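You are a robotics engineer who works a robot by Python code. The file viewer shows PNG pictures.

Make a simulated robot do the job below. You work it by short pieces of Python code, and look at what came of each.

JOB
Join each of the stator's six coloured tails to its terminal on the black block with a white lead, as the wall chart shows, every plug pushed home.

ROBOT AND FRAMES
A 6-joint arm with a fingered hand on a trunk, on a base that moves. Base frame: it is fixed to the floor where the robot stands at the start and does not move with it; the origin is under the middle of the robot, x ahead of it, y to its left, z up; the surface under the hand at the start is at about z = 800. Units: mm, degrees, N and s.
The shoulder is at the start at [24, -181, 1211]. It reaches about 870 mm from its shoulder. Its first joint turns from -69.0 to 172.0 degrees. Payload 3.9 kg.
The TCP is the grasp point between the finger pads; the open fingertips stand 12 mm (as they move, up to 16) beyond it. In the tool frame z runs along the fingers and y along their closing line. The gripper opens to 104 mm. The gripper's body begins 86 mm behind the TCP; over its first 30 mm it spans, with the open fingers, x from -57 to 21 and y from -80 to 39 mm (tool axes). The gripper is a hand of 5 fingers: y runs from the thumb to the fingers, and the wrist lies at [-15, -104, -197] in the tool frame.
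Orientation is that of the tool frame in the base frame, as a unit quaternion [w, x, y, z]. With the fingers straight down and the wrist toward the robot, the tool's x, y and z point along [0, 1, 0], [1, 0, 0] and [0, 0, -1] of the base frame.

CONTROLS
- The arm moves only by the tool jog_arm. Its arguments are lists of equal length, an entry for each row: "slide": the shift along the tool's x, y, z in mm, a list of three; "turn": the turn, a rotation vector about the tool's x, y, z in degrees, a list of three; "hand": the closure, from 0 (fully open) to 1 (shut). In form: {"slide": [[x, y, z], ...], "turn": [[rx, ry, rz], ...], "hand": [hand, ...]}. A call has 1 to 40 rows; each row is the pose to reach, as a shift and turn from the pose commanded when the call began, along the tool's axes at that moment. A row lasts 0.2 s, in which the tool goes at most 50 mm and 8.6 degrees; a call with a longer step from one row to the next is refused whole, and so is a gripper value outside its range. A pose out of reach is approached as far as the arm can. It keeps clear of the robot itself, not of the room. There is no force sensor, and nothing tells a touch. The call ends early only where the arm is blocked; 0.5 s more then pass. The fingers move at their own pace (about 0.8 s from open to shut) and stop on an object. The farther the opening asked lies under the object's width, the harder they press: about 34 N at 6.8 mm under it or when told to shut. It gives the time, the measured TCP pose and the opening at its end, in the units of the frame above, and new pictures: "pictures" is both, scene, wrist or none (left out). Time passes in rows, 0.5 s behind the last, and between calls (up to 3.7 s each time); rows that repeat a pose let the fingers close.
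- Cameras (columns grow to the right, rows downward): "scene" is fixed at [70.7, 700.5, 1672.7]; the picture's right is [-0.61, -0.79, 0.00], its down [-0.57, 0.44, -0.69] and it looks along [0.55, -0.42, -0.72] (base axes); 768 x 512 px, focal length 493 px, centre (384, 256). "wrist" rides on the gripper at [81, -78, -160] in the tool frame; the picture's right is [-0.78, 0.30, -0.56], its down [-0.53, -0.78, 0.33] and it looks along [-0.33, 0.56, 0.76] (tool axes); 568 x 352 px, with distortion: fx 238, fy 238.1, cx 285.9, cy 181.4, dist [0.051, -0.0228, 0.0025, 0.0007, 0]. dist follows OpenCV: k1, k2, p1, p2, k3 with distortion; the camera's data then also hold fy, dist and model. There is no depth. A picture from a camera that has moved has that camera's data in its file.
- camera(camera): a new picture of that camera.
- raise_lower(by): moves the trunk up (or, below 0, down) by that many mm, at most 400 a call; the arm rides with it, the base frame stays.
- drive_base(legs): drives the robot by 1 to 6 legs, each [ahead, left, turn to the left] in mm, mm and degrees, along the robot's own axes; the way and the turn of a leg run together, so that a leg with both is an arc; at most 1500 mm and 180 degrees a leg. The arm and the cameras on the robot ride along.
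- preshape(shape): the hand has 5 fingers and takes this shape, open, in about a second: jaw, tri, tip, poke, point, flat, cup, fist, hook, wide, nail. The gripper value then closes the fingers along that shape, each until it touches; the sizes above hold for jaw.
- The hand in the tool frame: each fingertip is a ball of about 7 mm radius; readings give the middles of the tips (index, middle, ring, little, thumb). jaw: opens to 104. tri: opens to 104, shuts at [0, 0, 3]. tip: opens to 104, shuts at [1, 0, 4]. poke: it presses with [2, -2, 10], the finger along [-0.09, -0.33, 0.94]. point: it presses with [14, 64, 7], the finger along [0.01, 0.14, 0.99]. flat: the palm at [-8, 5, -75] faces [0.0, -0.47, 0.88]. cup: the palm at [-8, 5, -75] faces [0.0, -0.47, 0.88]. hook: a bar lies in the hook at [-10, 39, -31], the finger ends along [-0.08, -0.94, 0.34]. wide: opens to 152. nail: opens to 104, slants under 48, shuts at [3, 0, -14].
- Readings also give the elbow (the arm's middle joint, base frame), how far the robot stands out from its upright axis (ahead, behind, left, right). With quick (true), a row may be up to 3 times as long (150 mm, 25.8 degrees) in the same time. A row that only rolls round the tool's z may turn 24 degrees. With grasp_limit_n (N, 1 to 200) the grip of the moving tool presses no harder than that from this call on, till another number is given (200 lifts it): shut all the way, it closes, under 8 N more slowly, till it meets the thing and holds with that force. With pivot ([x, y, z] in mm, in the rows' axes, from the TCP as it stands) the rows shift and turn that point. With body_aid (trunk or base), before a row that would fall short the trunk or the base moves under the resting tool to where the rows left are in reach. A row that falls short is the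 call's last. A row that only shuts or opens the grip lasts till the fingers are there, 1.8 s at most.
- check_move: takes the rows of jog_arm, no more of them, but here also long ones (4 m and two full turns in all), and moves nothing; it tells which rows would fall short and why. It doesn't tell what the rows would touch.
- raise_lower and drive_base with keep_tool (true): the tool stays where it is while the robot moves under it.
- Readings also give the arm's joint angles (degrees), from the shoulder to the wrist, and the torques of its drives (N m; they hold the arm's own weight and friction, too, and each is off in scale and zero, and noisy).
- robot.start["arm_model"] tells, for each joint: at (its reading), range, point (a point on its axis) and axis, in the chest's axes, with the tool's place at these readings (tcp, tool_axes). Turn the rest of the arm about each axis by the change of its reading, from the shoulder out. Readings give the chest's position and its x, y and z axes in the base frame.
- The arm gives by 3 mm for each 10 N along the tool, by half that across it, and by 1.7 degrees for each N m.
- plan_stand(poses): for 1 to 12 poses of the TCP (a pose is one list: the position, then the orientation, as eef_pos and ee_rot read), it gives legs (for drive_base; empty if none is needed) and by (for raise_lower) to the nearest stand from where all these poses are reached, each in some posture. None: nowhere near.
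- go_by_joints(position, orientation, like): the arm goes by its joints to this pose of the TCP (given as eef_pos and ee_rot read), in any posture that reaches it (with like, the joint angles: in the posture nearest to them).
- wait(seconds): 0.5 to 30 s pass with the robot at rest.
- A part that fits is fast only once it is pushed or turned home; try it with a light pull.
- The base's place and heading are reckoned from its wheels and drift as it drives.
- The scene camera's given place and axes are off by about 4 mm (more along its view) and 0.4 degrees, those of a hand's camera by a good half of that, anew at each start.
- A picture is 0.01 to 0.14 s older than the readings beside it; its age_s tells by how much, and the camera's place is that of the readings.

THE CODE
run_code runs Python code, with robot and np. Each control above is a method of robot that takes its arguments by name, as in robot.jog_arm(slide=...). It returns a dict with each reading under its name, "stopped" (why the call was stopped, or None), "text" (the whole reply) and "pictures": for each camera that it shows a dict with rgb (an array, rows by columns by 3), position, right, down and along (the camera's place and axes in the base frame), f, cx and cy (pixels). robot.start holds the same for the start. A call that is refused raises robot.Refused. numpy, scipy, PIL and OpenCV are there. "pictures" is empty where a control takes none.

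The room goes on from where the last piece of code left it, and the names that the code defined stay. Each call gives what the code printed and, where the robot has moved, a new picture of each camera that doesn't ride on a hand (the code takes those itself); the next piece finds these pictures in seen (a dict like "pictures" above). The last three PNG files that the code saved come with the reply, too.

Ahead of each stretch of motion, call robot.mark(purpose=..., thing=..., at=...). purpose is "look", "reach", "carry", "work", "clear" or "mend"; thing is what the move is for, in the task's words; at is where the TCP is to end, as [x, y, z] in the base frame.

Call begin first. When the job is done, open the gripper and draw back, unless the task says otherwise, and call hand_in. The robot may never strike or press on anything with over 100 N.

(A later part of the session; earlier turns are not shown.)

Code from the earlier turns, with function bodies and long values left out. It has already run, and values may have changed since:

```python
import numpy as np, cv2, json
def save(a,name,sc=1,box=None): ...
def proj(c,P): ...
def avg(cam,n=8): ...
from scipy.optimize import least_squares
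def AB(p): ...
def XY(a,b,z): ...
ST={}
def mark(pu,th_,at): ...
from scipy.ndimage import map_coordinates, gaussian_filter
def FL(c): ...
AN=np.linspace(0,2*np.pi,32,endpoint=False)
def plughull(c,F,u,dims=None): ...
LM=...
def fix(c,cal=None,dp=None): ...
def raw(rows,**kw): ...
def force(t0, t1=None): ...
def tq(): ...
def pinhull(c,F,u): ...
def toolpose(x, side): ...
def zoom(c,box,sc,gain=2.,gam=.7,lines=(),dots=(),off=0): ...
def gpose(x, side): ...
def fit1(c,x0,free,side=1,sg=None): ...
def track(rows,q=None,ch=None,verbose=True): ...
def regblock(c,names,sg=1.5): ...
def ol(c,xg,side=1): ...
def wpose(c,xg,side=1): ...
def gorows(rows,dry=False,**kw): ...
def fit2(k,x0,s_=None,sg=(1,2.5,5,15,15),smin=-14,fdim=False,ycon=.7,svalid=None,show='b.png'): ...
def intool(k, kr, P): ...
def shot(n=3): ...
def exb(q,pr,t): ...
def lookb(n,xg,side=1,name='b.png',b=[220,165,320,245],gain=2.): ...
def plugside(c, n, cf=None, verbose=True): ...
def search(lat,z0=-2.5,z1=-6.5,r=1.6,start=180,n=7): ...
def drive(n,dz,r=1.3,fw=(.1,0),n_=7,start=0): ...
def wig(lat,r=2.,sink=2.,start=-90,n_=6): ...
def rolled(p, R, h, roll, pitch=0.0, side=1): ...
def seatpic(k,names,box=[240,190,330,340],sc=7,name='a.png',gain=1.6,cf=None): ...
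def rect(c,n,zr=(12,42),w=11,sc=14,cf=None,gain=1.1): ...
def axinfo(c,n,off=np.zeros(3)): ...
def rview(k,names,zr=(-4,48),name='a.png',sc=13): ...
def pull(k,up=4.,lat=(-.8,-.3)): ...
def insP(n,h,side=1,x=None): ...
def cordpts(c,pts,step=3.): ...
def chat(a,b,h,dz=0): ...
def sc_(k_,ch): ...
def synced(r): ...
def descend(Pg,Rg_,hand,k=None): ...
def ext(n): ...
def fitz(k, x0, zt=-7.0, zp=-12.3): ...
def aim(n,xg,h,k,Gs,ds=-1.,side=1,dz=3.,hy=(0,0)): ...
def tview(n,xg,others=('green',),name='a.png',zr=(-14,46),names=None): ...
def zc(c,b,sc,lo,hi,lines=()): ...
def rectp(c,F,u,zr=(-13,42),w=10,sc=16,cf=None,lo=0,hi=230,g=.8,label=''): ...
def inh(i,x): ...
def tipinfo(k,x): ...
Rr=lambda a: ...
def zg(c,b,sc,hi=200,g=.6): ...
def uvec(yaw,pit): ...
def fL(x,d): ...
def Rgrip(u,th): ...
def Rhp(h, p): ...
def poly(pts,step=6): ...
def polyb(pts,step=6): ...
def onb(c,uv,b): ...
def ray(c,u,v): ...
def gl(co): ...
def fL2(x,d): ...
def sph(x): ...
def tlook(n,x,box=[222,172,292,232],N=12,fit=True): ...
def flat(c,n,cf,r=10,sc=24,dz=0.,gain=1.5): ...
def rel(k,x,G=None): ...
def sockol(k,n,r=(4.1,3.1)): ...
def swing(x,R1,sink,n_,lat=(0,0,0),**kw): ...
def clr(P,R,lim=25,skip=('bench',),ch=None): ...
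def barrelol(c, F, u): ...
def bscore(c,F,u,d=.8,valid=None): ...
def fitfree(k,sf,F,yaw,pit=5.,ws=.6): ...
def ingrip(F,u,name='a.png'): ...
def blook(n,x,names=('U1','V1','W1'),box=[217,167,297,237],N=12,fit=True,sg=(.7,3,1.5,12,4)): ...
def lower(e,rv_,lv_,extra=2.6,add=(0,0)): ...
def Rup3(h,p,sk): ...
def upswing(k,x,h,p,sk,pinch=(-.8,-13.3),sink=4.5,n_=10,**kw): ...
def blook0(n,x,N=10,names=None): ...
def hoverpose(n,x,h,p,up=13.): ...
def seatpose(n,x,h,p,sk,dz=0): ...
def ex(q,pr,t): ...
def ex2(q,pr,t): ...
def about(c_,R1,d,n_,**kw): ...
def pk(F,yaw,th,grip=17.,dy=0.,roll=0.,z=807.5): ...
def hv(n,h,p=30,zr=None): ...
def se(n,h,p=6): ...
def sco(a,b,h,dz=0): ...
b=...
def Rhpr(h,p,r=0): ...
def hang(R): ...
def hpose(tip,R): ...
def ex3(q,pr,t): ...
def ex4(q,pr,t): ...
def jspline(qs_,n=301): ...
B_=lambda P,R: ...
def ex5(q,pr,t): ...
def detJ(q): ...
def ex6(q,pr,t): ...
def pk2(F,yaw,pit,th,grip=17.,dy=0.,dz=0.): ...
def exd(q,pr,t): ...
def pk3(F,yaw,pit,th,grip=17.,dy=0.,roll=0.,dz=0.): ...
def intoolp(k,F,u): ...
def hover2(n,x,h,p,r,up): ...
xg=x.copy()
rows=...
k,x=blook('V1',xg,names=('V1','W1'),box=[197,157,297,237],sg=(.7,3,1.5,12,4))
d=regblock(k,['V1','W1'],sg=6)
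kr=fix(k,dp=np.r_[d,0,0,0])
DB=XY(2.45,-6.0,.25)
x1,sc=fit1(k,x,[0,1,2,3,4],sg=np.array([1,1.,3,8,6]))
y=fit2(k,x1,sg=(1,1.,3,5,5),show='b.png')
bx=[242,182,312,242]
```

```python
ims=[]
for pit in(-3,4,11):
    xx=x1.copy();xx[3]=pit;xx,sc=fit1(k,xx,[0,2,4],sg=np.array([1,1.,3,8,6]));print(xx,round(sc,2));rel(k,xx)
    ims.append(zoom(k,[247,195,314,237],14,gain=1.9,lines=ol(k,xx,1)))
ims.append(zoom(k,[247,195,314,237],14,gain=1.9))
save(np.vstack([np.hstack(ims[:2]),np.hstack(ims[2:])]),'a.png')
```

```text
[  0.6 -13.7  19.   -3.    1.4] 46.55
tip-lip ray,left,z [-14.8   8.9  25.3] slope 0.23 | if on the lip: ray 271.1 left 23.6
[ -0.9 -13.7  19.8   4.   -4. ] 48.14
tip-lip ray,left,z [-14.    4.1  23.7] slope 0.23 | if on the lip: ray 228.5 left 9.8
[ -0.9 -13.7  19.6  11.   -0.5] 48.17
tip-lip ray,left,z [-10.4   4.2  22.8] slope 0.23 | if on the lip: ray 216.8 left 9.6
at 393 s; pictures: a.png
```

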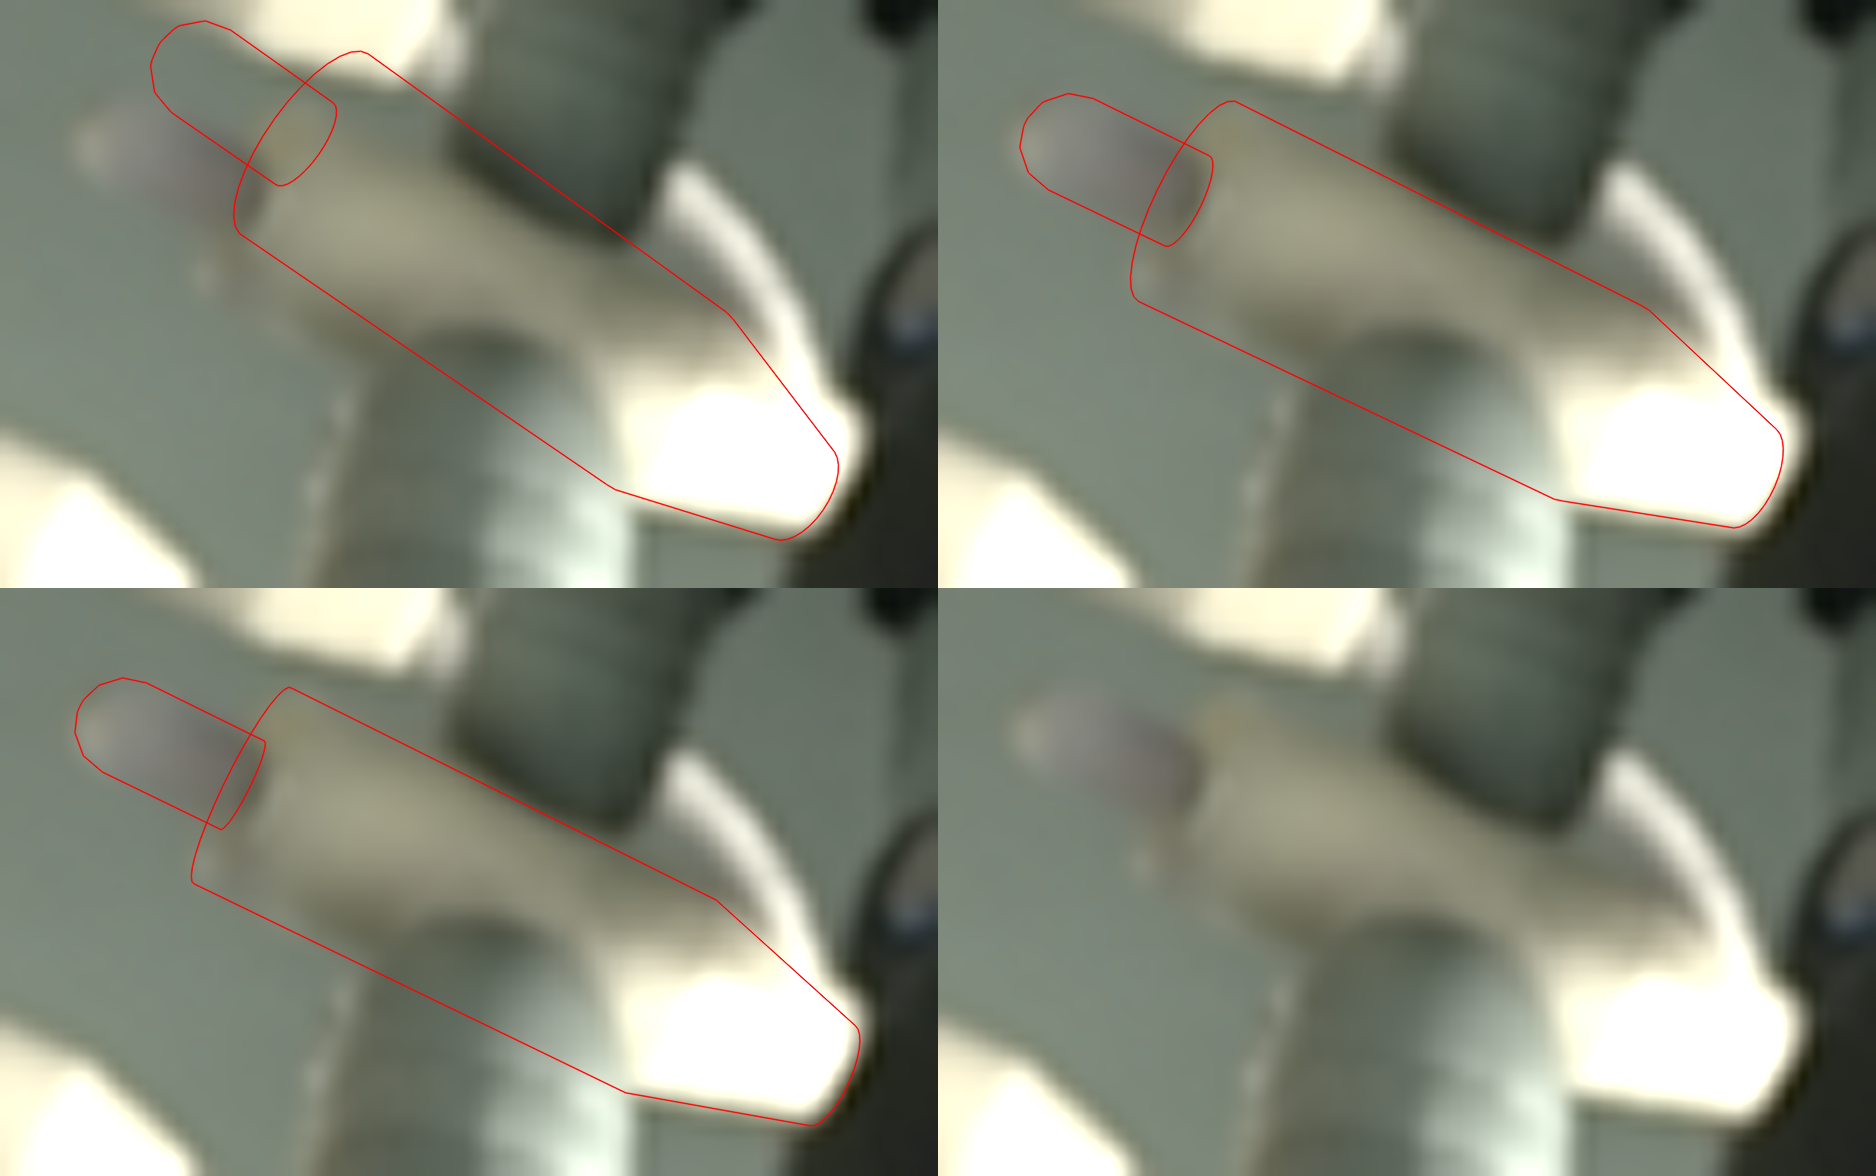

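```python
s=avg('scene',12);sf=fix(s)
Fw_,uw=wpose(k,x1);Fw_=Fw_+(LM['V1']-k['Gs'])
save(np.hstack([zoom(s,[275,255,335,320],14,gain=1.5),zoom(s,[275,255,335,320],14,gain=1.5,lines=[plughull(sf,Fw_,uw),pinhull(sf,Fw_,uw)])]),'a.png')
k2=shot(30);k2['kr']=fix(k2,dp=np.r_[DB,0,0,0]);k2['Gs']=k['Gs']
f=FL(k2)[195:237,247:300].astype(np.float32);f=cv2.resize(f,None,fx=17,fy=17,interpolation=cv2.INTER_CUBIC)
g=f.mean(2);c_=(f[...,0]-f[...,1]);nz=lambda a,lo,hi:np.clip((a-lo)/(hi-lo)*255,0,255).astype(np.uint8)
save(np.hstack([nz(g,np.percentile(g,10),np.percentile(g,80)),nz(c_,np.percentile(c_,2),np.percentile(c_,90))]),'b.png')
```

```text
at 393 s; pictures: a.png, b.png
```

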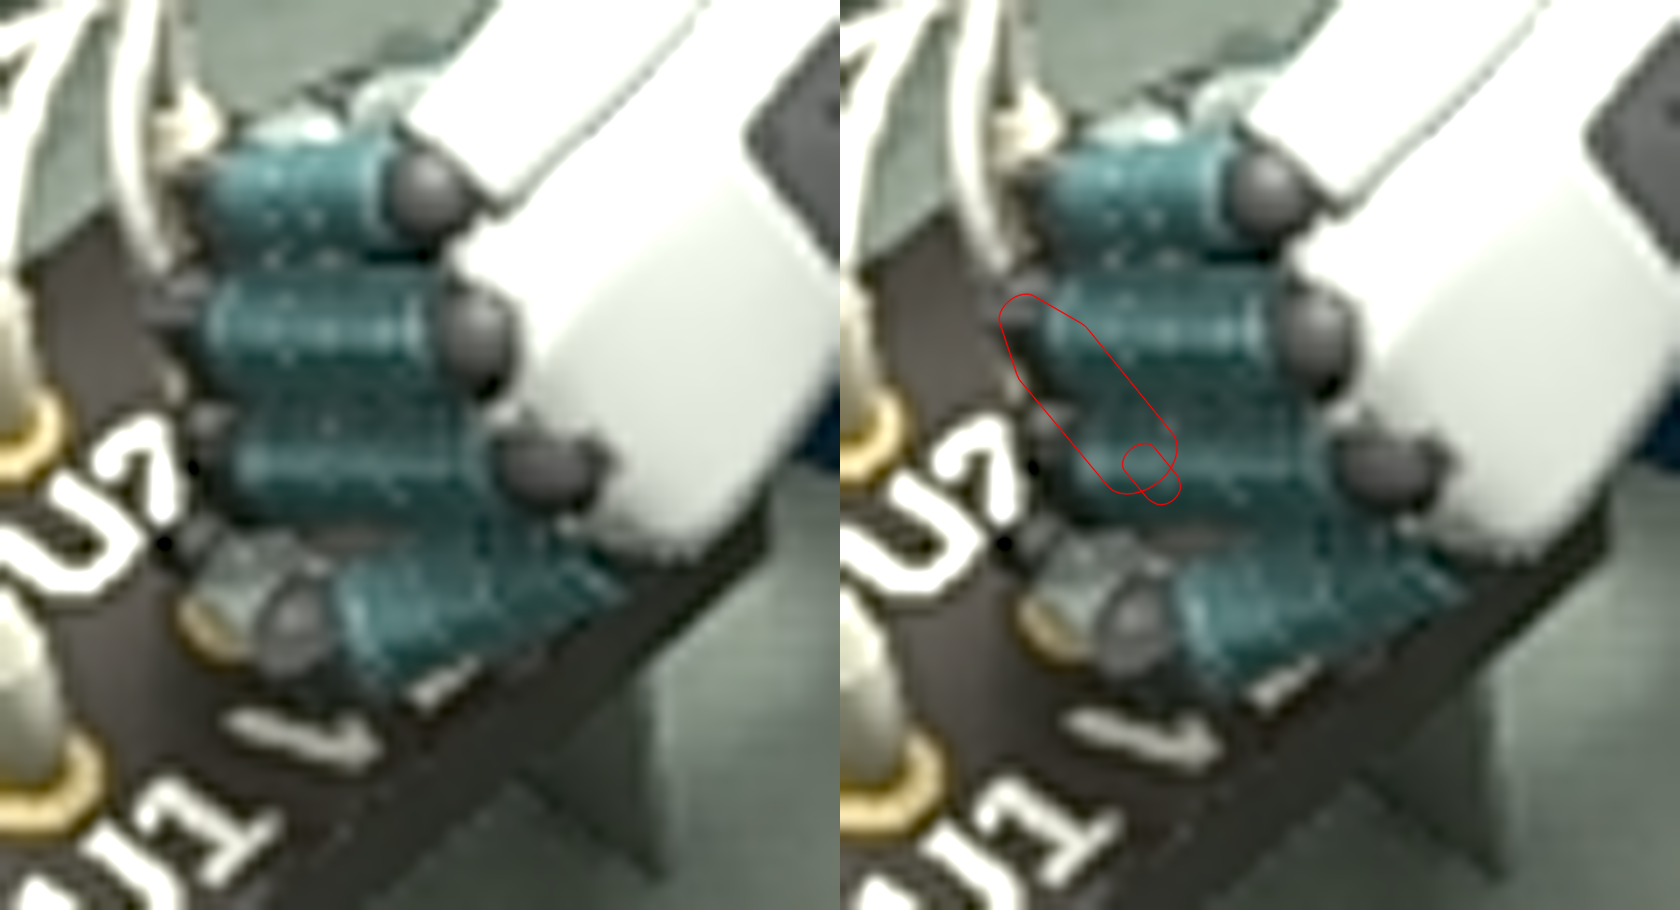

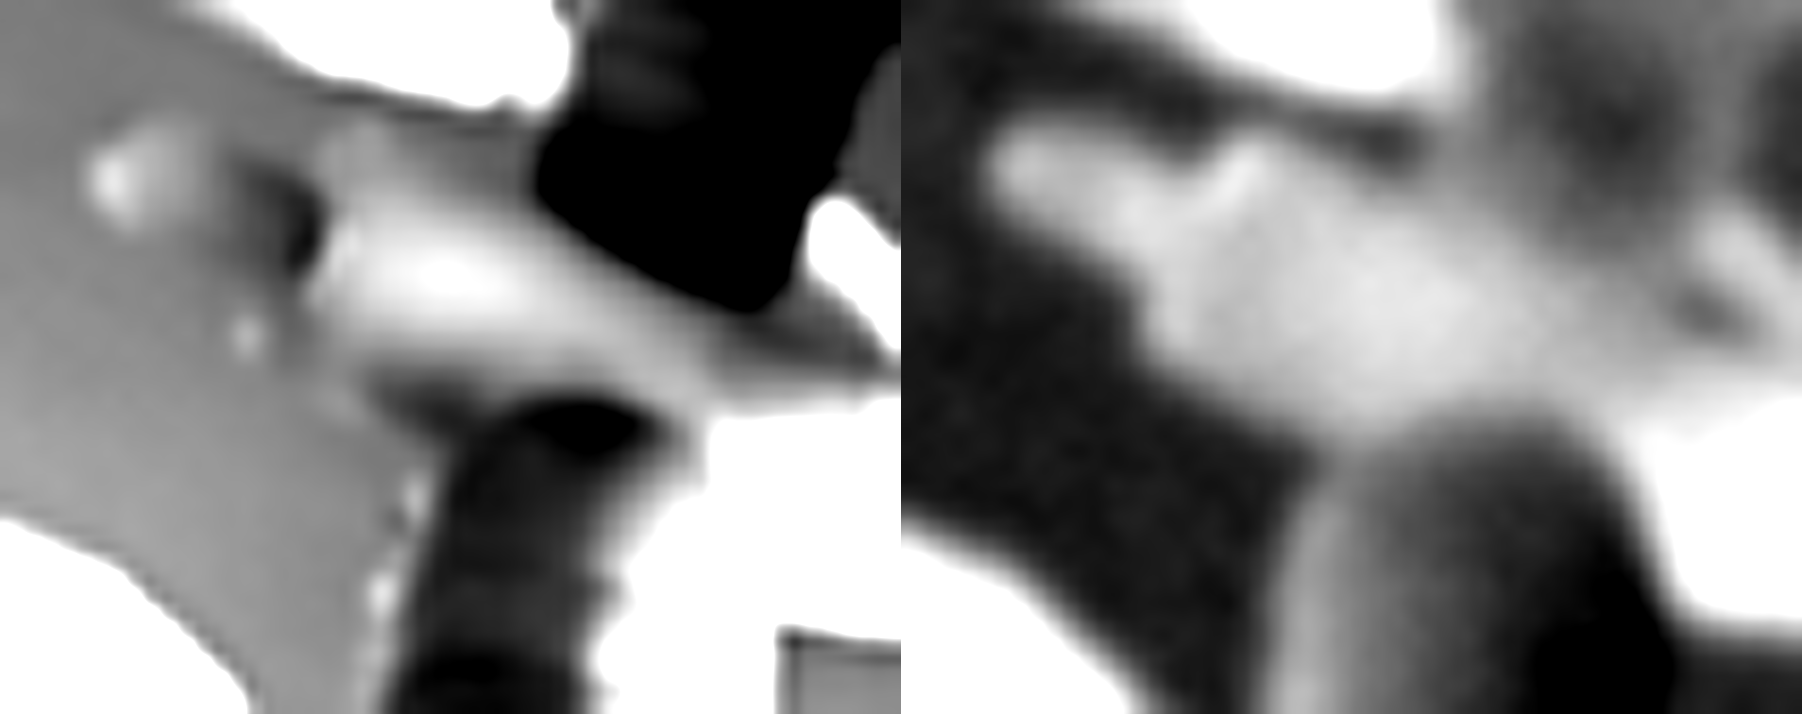

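```python
def fitsil(k,x0,roi,sg=(.8,1.,3,8,8),K=5,show='a.png',excl=()):
    kf=fix(k);f=FL(k).astype(np.float32);b=[240,185,318,245];C=(f[...,0]-f[...,1])[b[1]:b[3],b[0]:b[2]];G=f.mean(2)[b[1]:b[3],b[0]:b[2]]
    T=lambda p:np.round(((np.array(p)-b[:2]+.5)*K-.5)*16).astype(np.int32)
    def mask(P,ps):
        im=np.zeros(((b[3]-b[1])*K,(b[2]-b[0])*K),np.uint8);cv2.fillConvexPoly(im,T(P),255,cv2.LINE_AA,4);return im.astype(np.float32)/255
    dn=lambda im,ps:gaussian_filter(cv2.resize(im,None,fx=1/K,fy=1/K,interpolation=cv2.INTER_AREA),ps)
    Y,X=np.mgrid[b[1]:b[3],b[0]:b[2]]
    W=np.zeros(C.shape,np.uint8);cv2.fillPoly(W,[np.array(roi,np.int32)-b[:2]],1);W=W>0
    def parts(x):
        F,u=wpose(k,x);A=mask(plughull(kf,F,u),0);Pn=mask(pinhull(kf,F,u),0)
        v1=np.cross(u,[0,0,1.]);v1/=np.linalg.norm(v1);v2=np.cross(u,v1);Fc=mask(cv2.convexHull(proj(kf,F+5.75*(np.cos(AN)[:,None]*v1+np.sin(AN)[:,None]*v2)).astype(np.float32))[:,0],0)
        return A*(1-Fc)*(1-Pn),Fc*(1-Pn),Pn
    def res(y,det=False):
        ps=parts(y[:5]);r=[];ims=[]
        for I,s_,w in((C,y[5],1/.5),(G,.75,1/2.)):
            M=[dn(p,s_) for p in ps];bg=1-sum(M);xx=(X-262)/10;yy=(Y-208)/10;t=-.36*xx+.93*yy
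            B=np.stack([bg,bg*xx,bg*yy,M[0],M[1],M[2],M[2]*xx]+([M[0]*t,M[0]*t*t,M[2]*xx*xx] if I is G else []),-1);c=np.linalg.lstsq(B[W],I[W],rcond=None)[0];r.append((B@c-I)[W]*w);ims.append(np.hstack([I*W,(B@c)*W]))
        if det:return ims
        return np.concatenate(r+[(y[:5]-x0)/np.array(sg)*2,[(y[5]-1.)/.3]])
    y=np.r_[x0,1.];st=np.array([.2,.2,.2,.7,.7,.05]);jac=lambda y:np.stack([(res(y+e)-res(y-e))/2/e.sum() for e in np.diag(st)],1)
    sol=least_squares(res,y,jac,loss='soft_l1',x_scale=st,max_nfev=25);print(sol.x.round(2),'sd',np.sqrt(np.diag(np.linalg.inv(sol.jac.T@sol.jac))).round(1),'cost',round(sol.cost))
    if show:
        ims=res(sol.x,True);nz=lambda a:np.clip((a-np.percentile(a[a!=0],1))/np.ptp(np.percentile(a[a!=0],[1,99]))*255,0,255).astype(np.uint8)
        save(cv2.resize(np.vstack([nz(i) for i in ims]),None,fx=9,fy=9,interpolation=cv2.INTER_CUBIC),show)
    return sol.x[:5]
roi=[(248,200),(262,199),(268,202),(273,203),(274,208),(272,217),(269,223),(248,215)]
for p_ in(0,10):
    xx=x1.copy();xx[3]=p_;xx[4]=-6+.5*p_;xs_=fitsil(k2,xx,roi);rel(k2,xs_)
```

```text
[  0.5 -13.6  19.6   8.1  -5.5   1.3] sd [0.2 0.5 0.2 0.8 0.5 0.1] cost 279
tip-lip ray,left,z [-11.9   3.9  23.3] slope 0.23 | if on the lip: ray 223.4 left 9.1
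[  0.5 -13.2  19.6   7.3  -5.5   1.3] sd [0.3 0.6 0.2 0.9 0.4 0.1] cost 278
tip-lip ray,left,z [-11.9   3.9  23.3] slope 0.23 | if on the lip: ray 223.3 left 9.1
at 393 s; pictures: a.png
```

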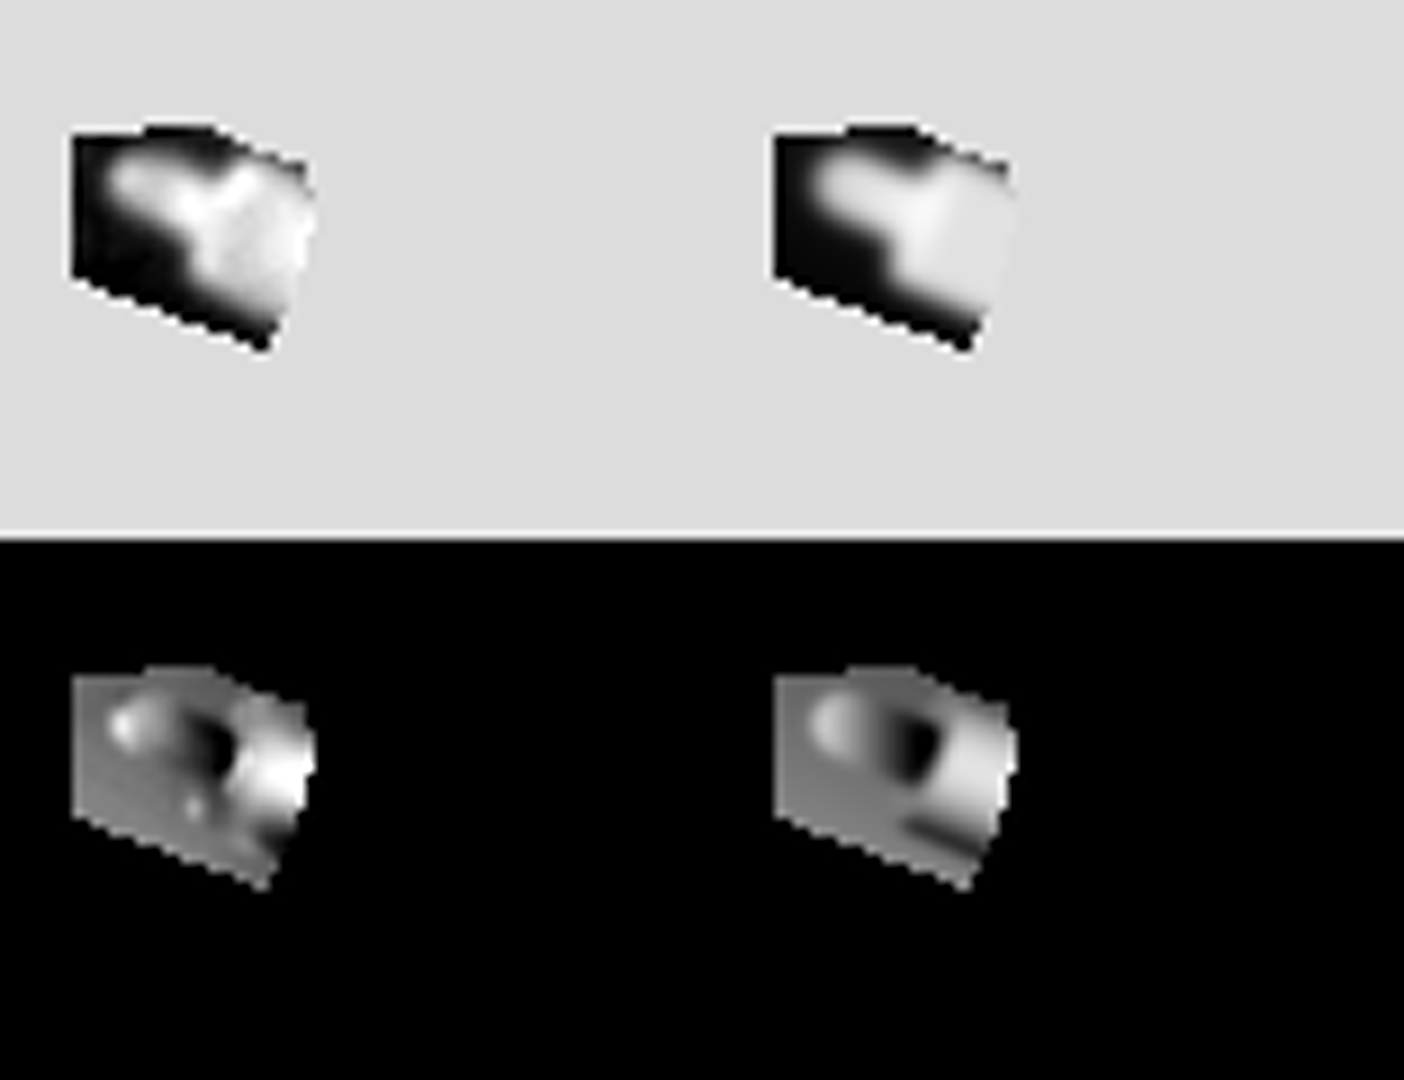

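```python
xh=(x1+xs_)/2;print(xh);rv_,lv_,e=rel(k2,xh)
mark('work','plug into V1',ST['cp']-e[0]*rv_-e[1]*lv_+[0,0,-e[2]-10])
p0=ST['cp'].copy();dl=-e[0]*rv_-e[1]*lv_;Z=e[2]-3.2
rows=[(p0+dl*a_+[0,0,-Z*b_],ST['cR'],1.) for a_,b_ in((.2,.15),(.55,.42),(.85,.7),(1,.9),(1,1))]
Q,ok=track(rows);raw(rows);print(force(ST['t0']))
k=blook0('V1',xh,N=20,names=['U1','V1','V2'])
bx=[232,177,312,237];save(np.hstack([zoom(k,bx,11,gain=2.),zoom(k,bx,11,gain=2.,lines=ol(k,xh,1)+sockol(k,'V1'))]),'a.png')
```

```text
[ -0.2 -13.5  19.7   6.4  -4.4]
tip-lip ray,left,z [-12.6   4.   23.3] slope 0.23 | if on the lip: ray 223.3 left 9.4
rows 5 err 0 maxstep 2.5 margin 45.0 body 29.7 4 min|q6| 51.0 minq4 93.0 end [  22.5   21.9   93.1   54.7  -50.8 -110.4]
t 394.6 stopped None pos [683.9, 489.9, 927.6] AB [777.1 322.1 927.6] gap 5.5 tips [7.8, 7.7, -14.3] [5.7, -10.8, -14.8] 
  q [21.8, 22.1, 0.0, 94.6, 54.2, -51.2, -109.3] tq [12.03, 6.53, 0.55, 7.0, -0.08, 1.03, 0.05] chest [75.5, 89.3, 1239.1]
  miss [-1.  -1.9  0.1] [-0.1  0.1  0.1]
[ 1.8  0.4 -1.1]
# 159 axis at x=3 [  3.   -3.7 -22. ] tips [7.8, 7.7, -14.3] [5.7, -10.8, -14.8] pinch h 33.7 rigid-cmd [-1.8 -0.9  0.2]
tip-lip ray,left,z [-0.  -0.4  2.3] slope 0.13 | if on the lip: ray 23.4 left -0.4
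at 395 s; pictures: scene, b.png, a.png
```

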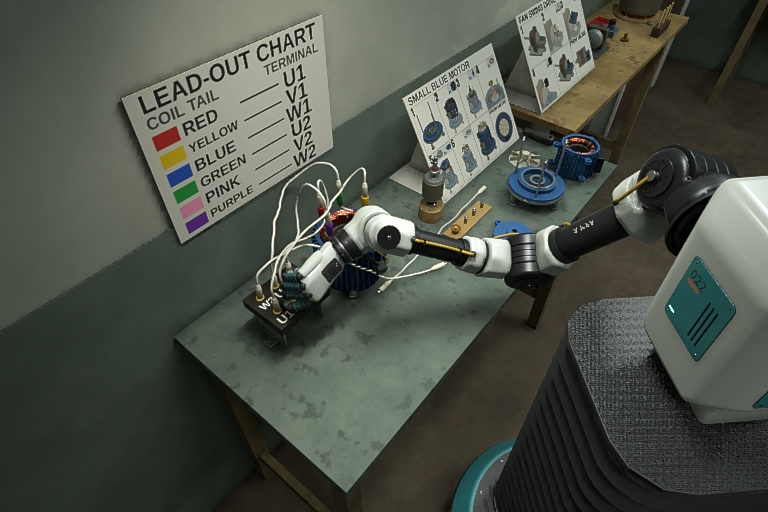

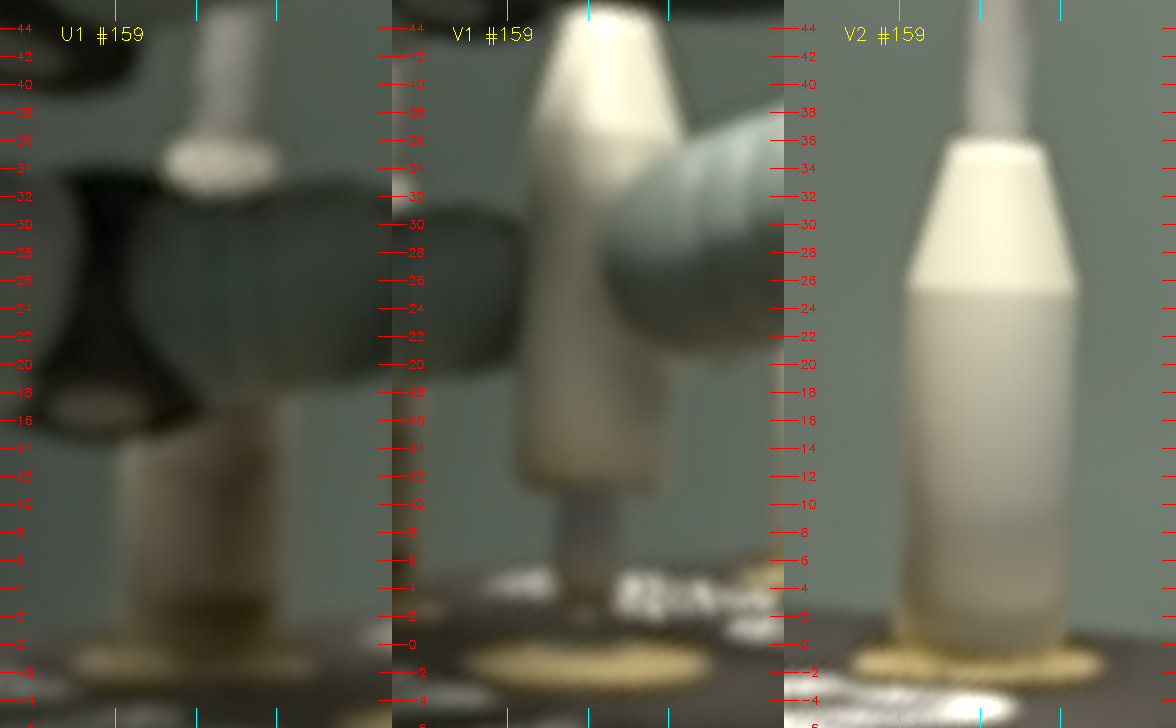

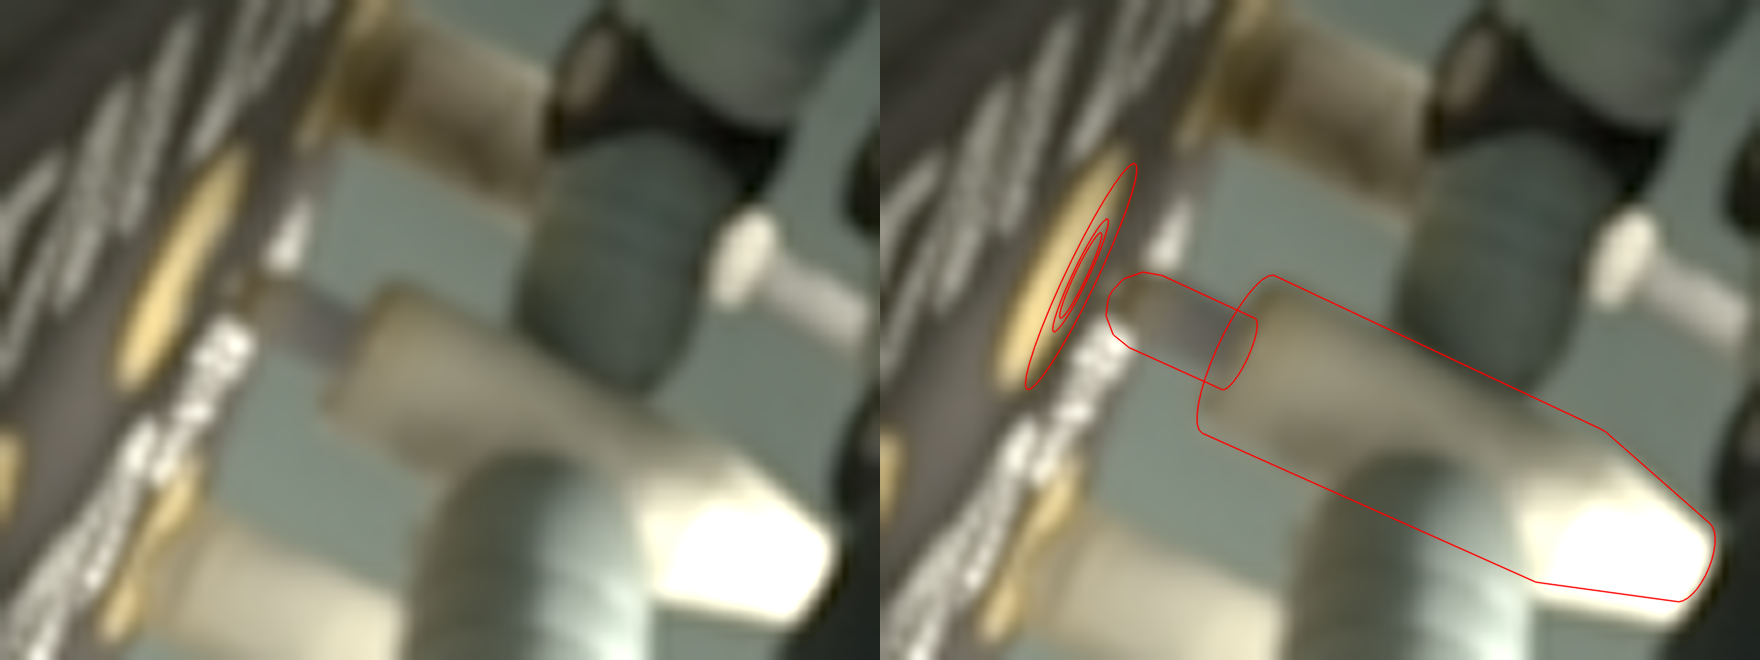

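```python
p0=ST['cp'].copy();ST['t0']=tq()
raw([(p0+[0,0,-2.2],None,1.),(p0+[0,0,-4.2],None,1.),(p0+[0,0,-5.4],None,1.)]);print(force(ST['t0']))
k=blook0('V1',xh,N=20,names=['U1','V1','V2'])
save(np.hstack([zoom(k,bx,11,gain=2.),zoom(k,bx,11,gain=2.,lines=ol(k,xh,1)+sockol(k,'V1'))]),'a.png')
```

```text
t 396.1 stopped None pos [682.9, 491.6, 926.3] AB [776.5 324.  926.3] gap 5.4 tips [7.8, 7.7, -14.3] [5.7, -10.8, -14.8] 
  q [21.8, 22.1, 0.0, 94.0, 54.6, -50.7, -110.0] tq [9.56, 6.48, 0.43, 4.52, 0.01, 0.37, 0.07] chest [74.9, 89.0, 1239.2]
  miss [-2.  -0.2  4.2] [ 0.  -0.   0.1]
[-1.5 -1.6  5.1]
# 160 axis at x=3 [  3.   -3.3 -22.3] tips [7.8, 7.7, -14.3] [5.7, -10.8, -14.8] pinch h 31.8 rigid-cmd [-1.3 -1.1  3.6]
tip-lip ray,left,z [ 0.1 -1.   0.3] slope 0.11 | if on the lip: ray 3.3 left -1.0
at 396 s; pictures: scene, b.png, a.png
```

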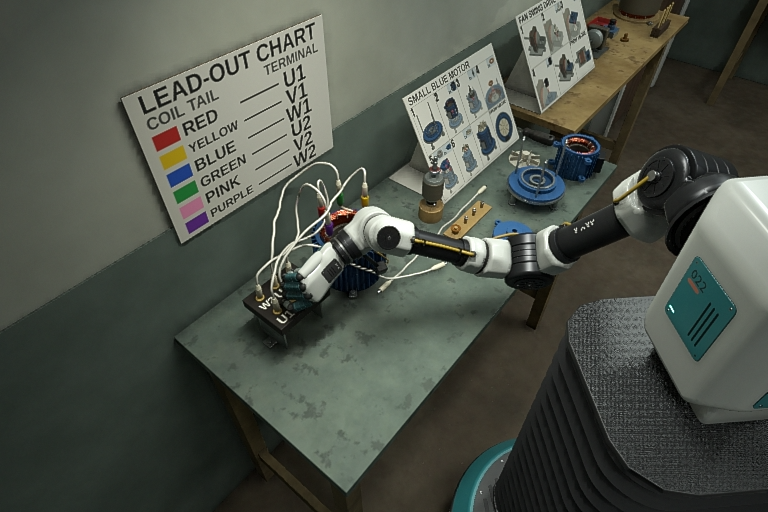

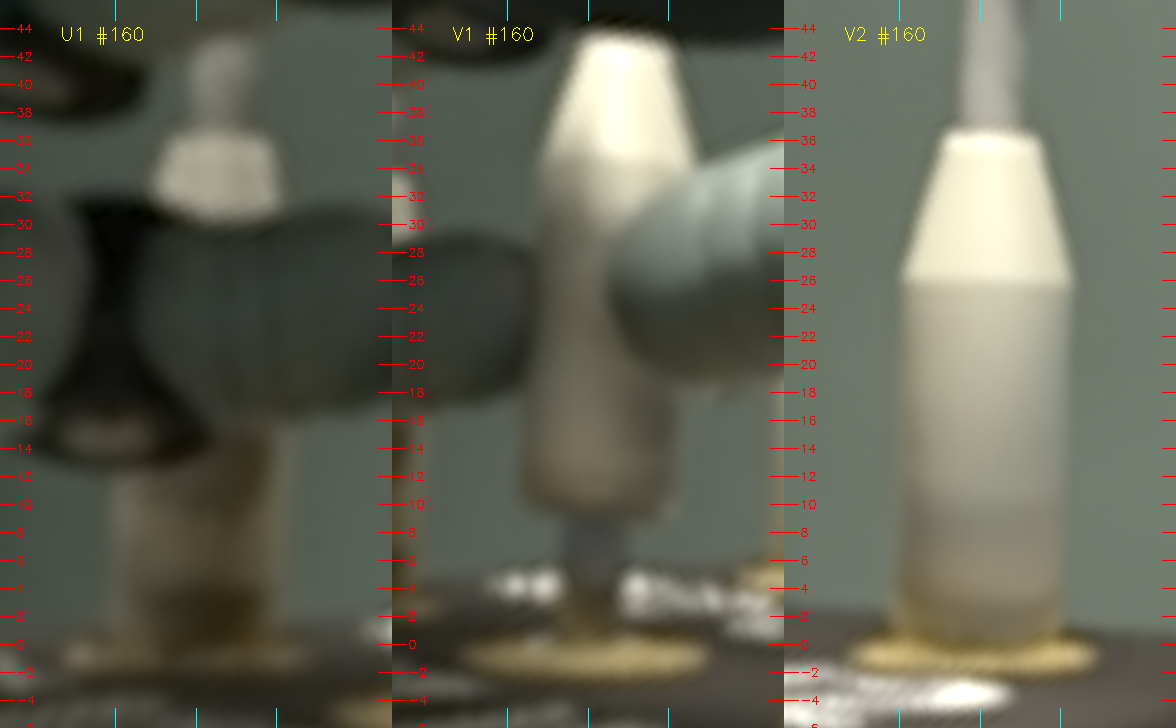

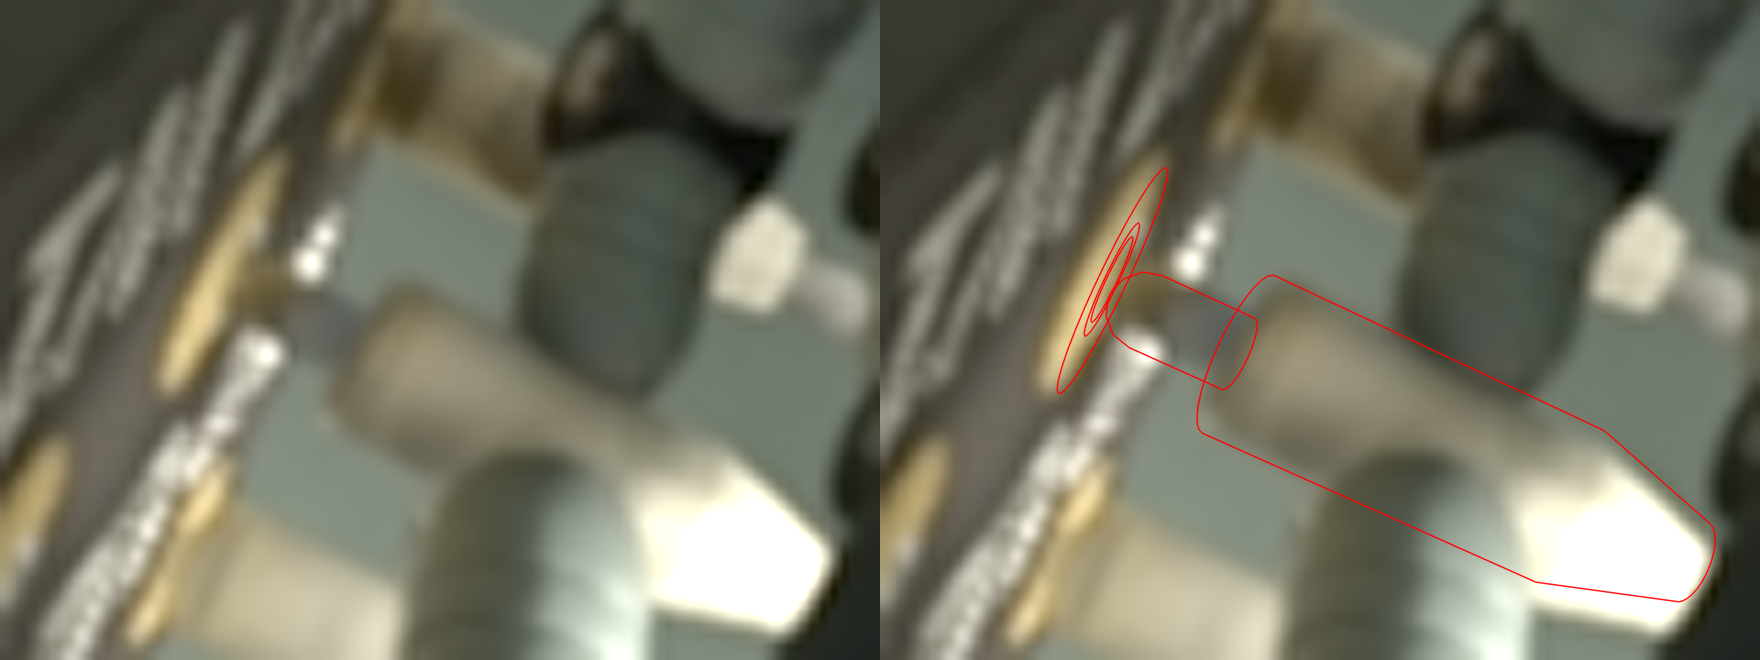

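```python
import inspect
save(np.hstack([zoom(k,[217,160,327,250],8,gain=1.6),zoom(k,[217,160,327,250],8,gain=1.6,lines=ol(k,xh,1)+sockol(k,'V1'))]),'a.png')
save(zoom(k,[0,0,568,352],3,gain=1.4),'b.png')
```

```text
at 396 s; pictures: a.png, b.png
```

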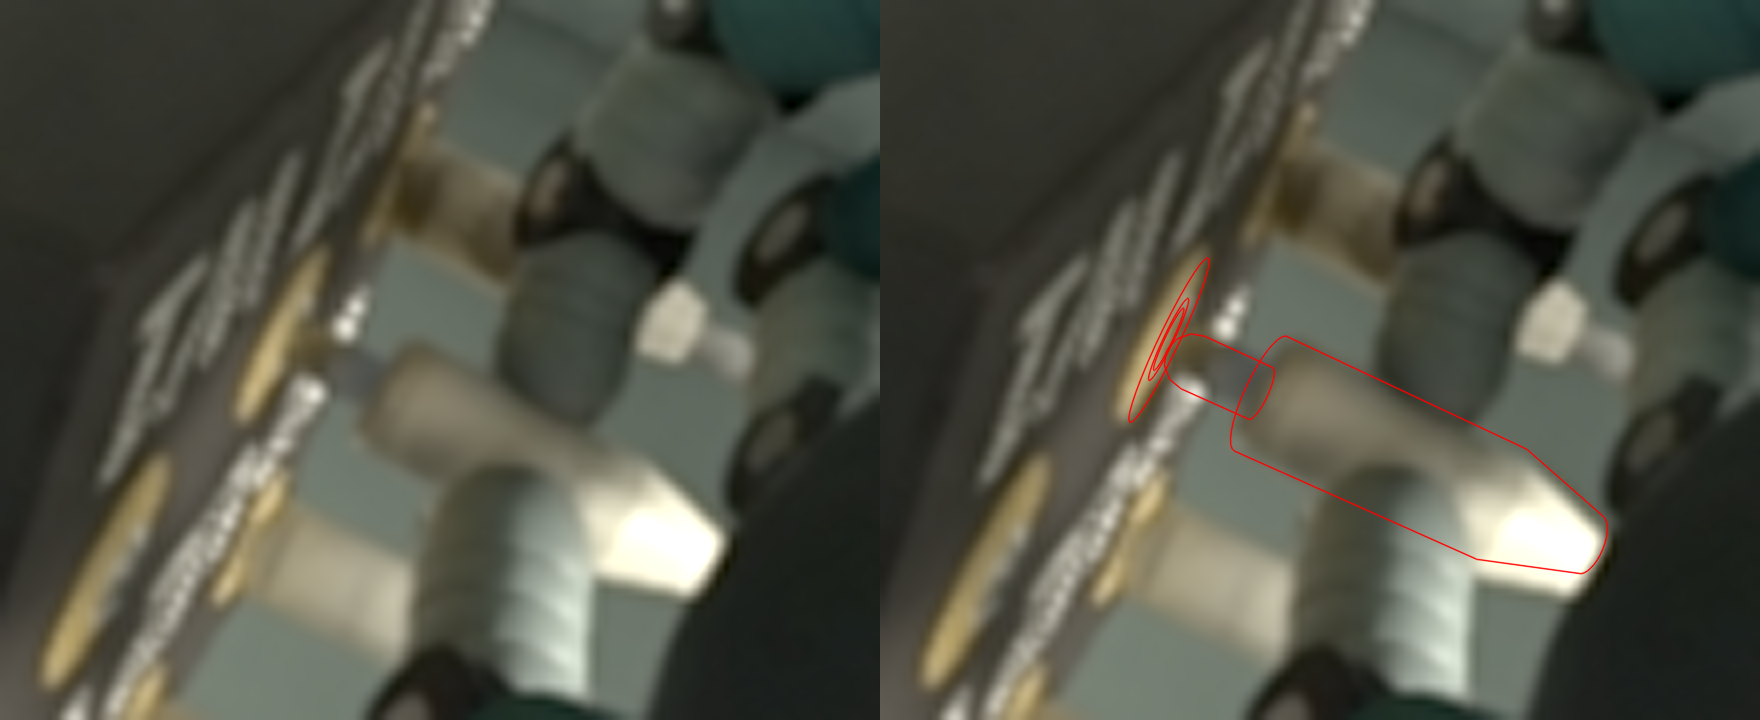

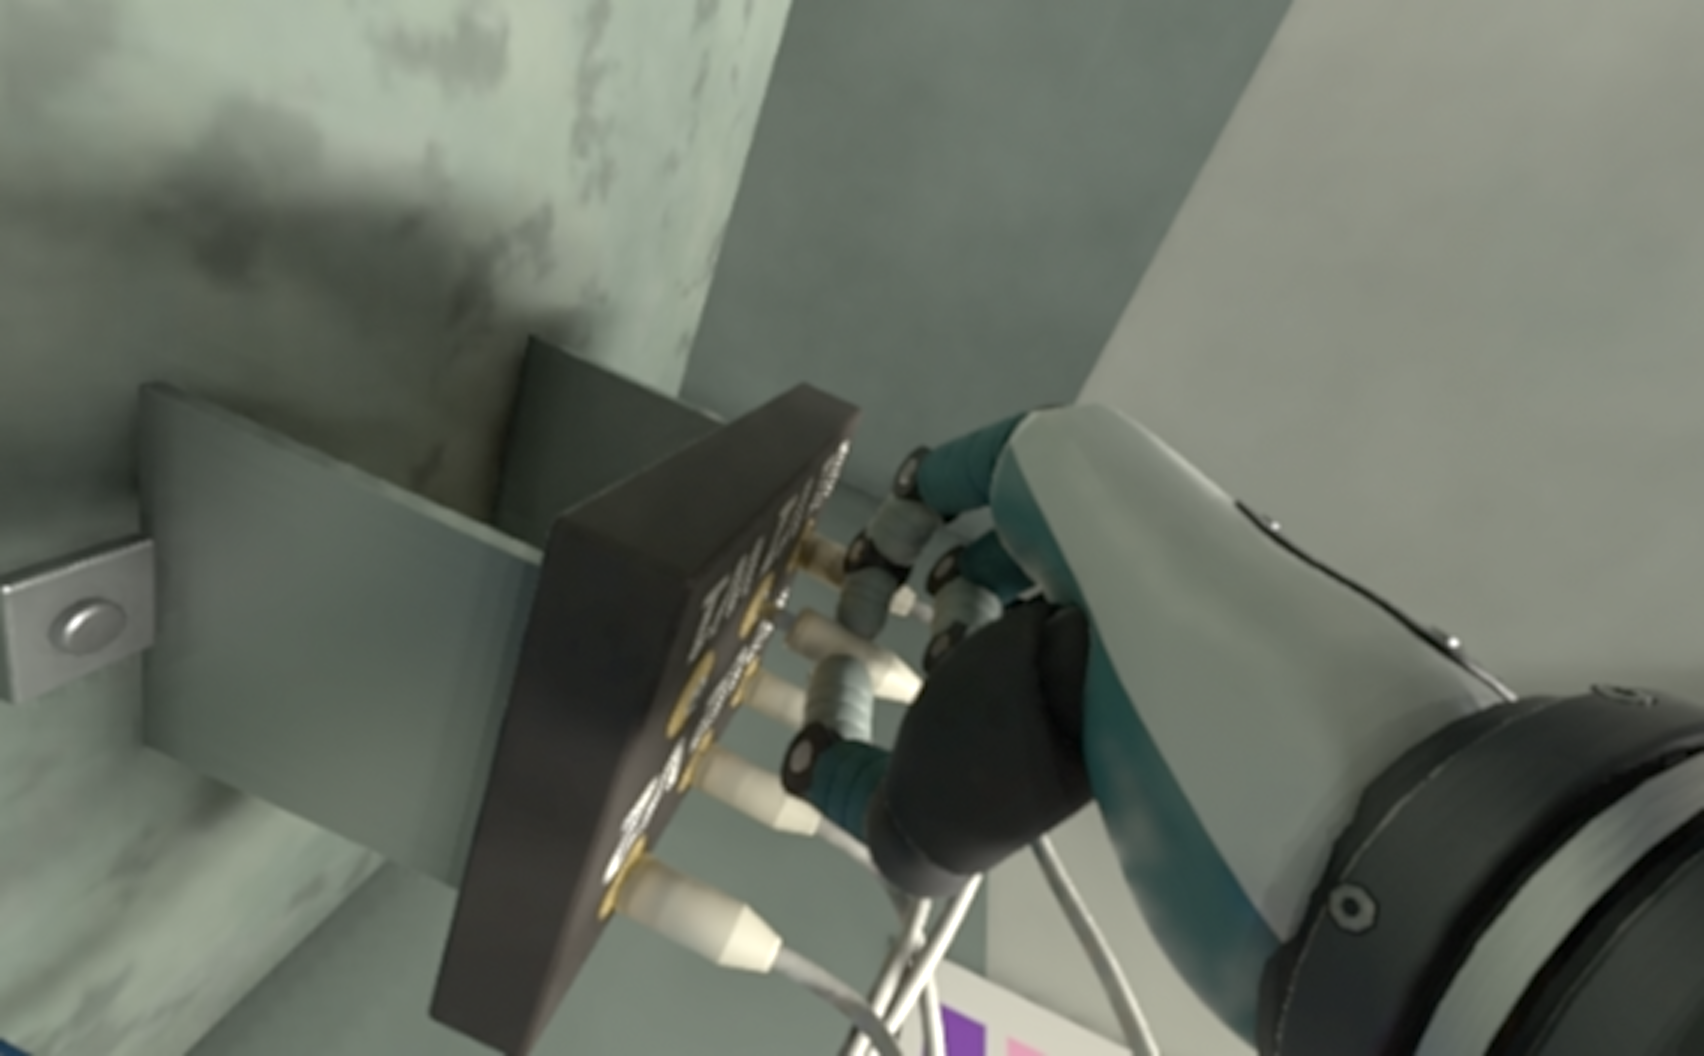

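```python
sc_=avg('scene',30);k=shot(30);k['kr']=fix(k,dp=np.r_[DB,0,0,0]);k['Gs']=intool(k,k['kr'],LM['V1'])
uv=proj(sc_,LM['V1']);print(uv)
b=[int(uv[0])-40,int(uv[1])-40,int(uv[0])+40,int(uv[1])+30]
save(zoom(sc_,b,14,gain=1.3,dots=[proj(sc_,LM[n]) for n in('U1','V1','W1','W2','U2','V2')]),'a.png')
save(zoom(k,[235,182,305,237],22,gain=1.7),'b.png')
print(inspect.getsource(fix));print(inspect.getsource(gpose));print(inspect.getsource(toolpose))
```

```text
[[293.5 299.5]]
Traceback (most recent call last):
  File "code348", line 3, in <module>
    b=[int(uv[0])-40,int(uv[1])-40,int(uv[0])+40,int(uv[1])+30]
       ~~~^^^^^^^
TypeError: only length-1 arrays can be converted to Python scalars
at 396 s; pictures: none, as the robot has not moved
```

```python
uv=proj(sc_,LM['V1'])[0]
b=[int(uv[0])-40,int(uv[1])-40,int(uv[0])+40,int(uv[1])+30]
save(zoom(sc_,b,14,gain=1.3,dots=[proj(sc_,LM[n])[0] for n in('U1','V1','W1','W2','U2','V2')]),'a.png')
save(zoom(k,[235,182,305,237],22,gain=1.7),'b.png')
```

```text
at 396 s; pictures: a.png, b.png
```

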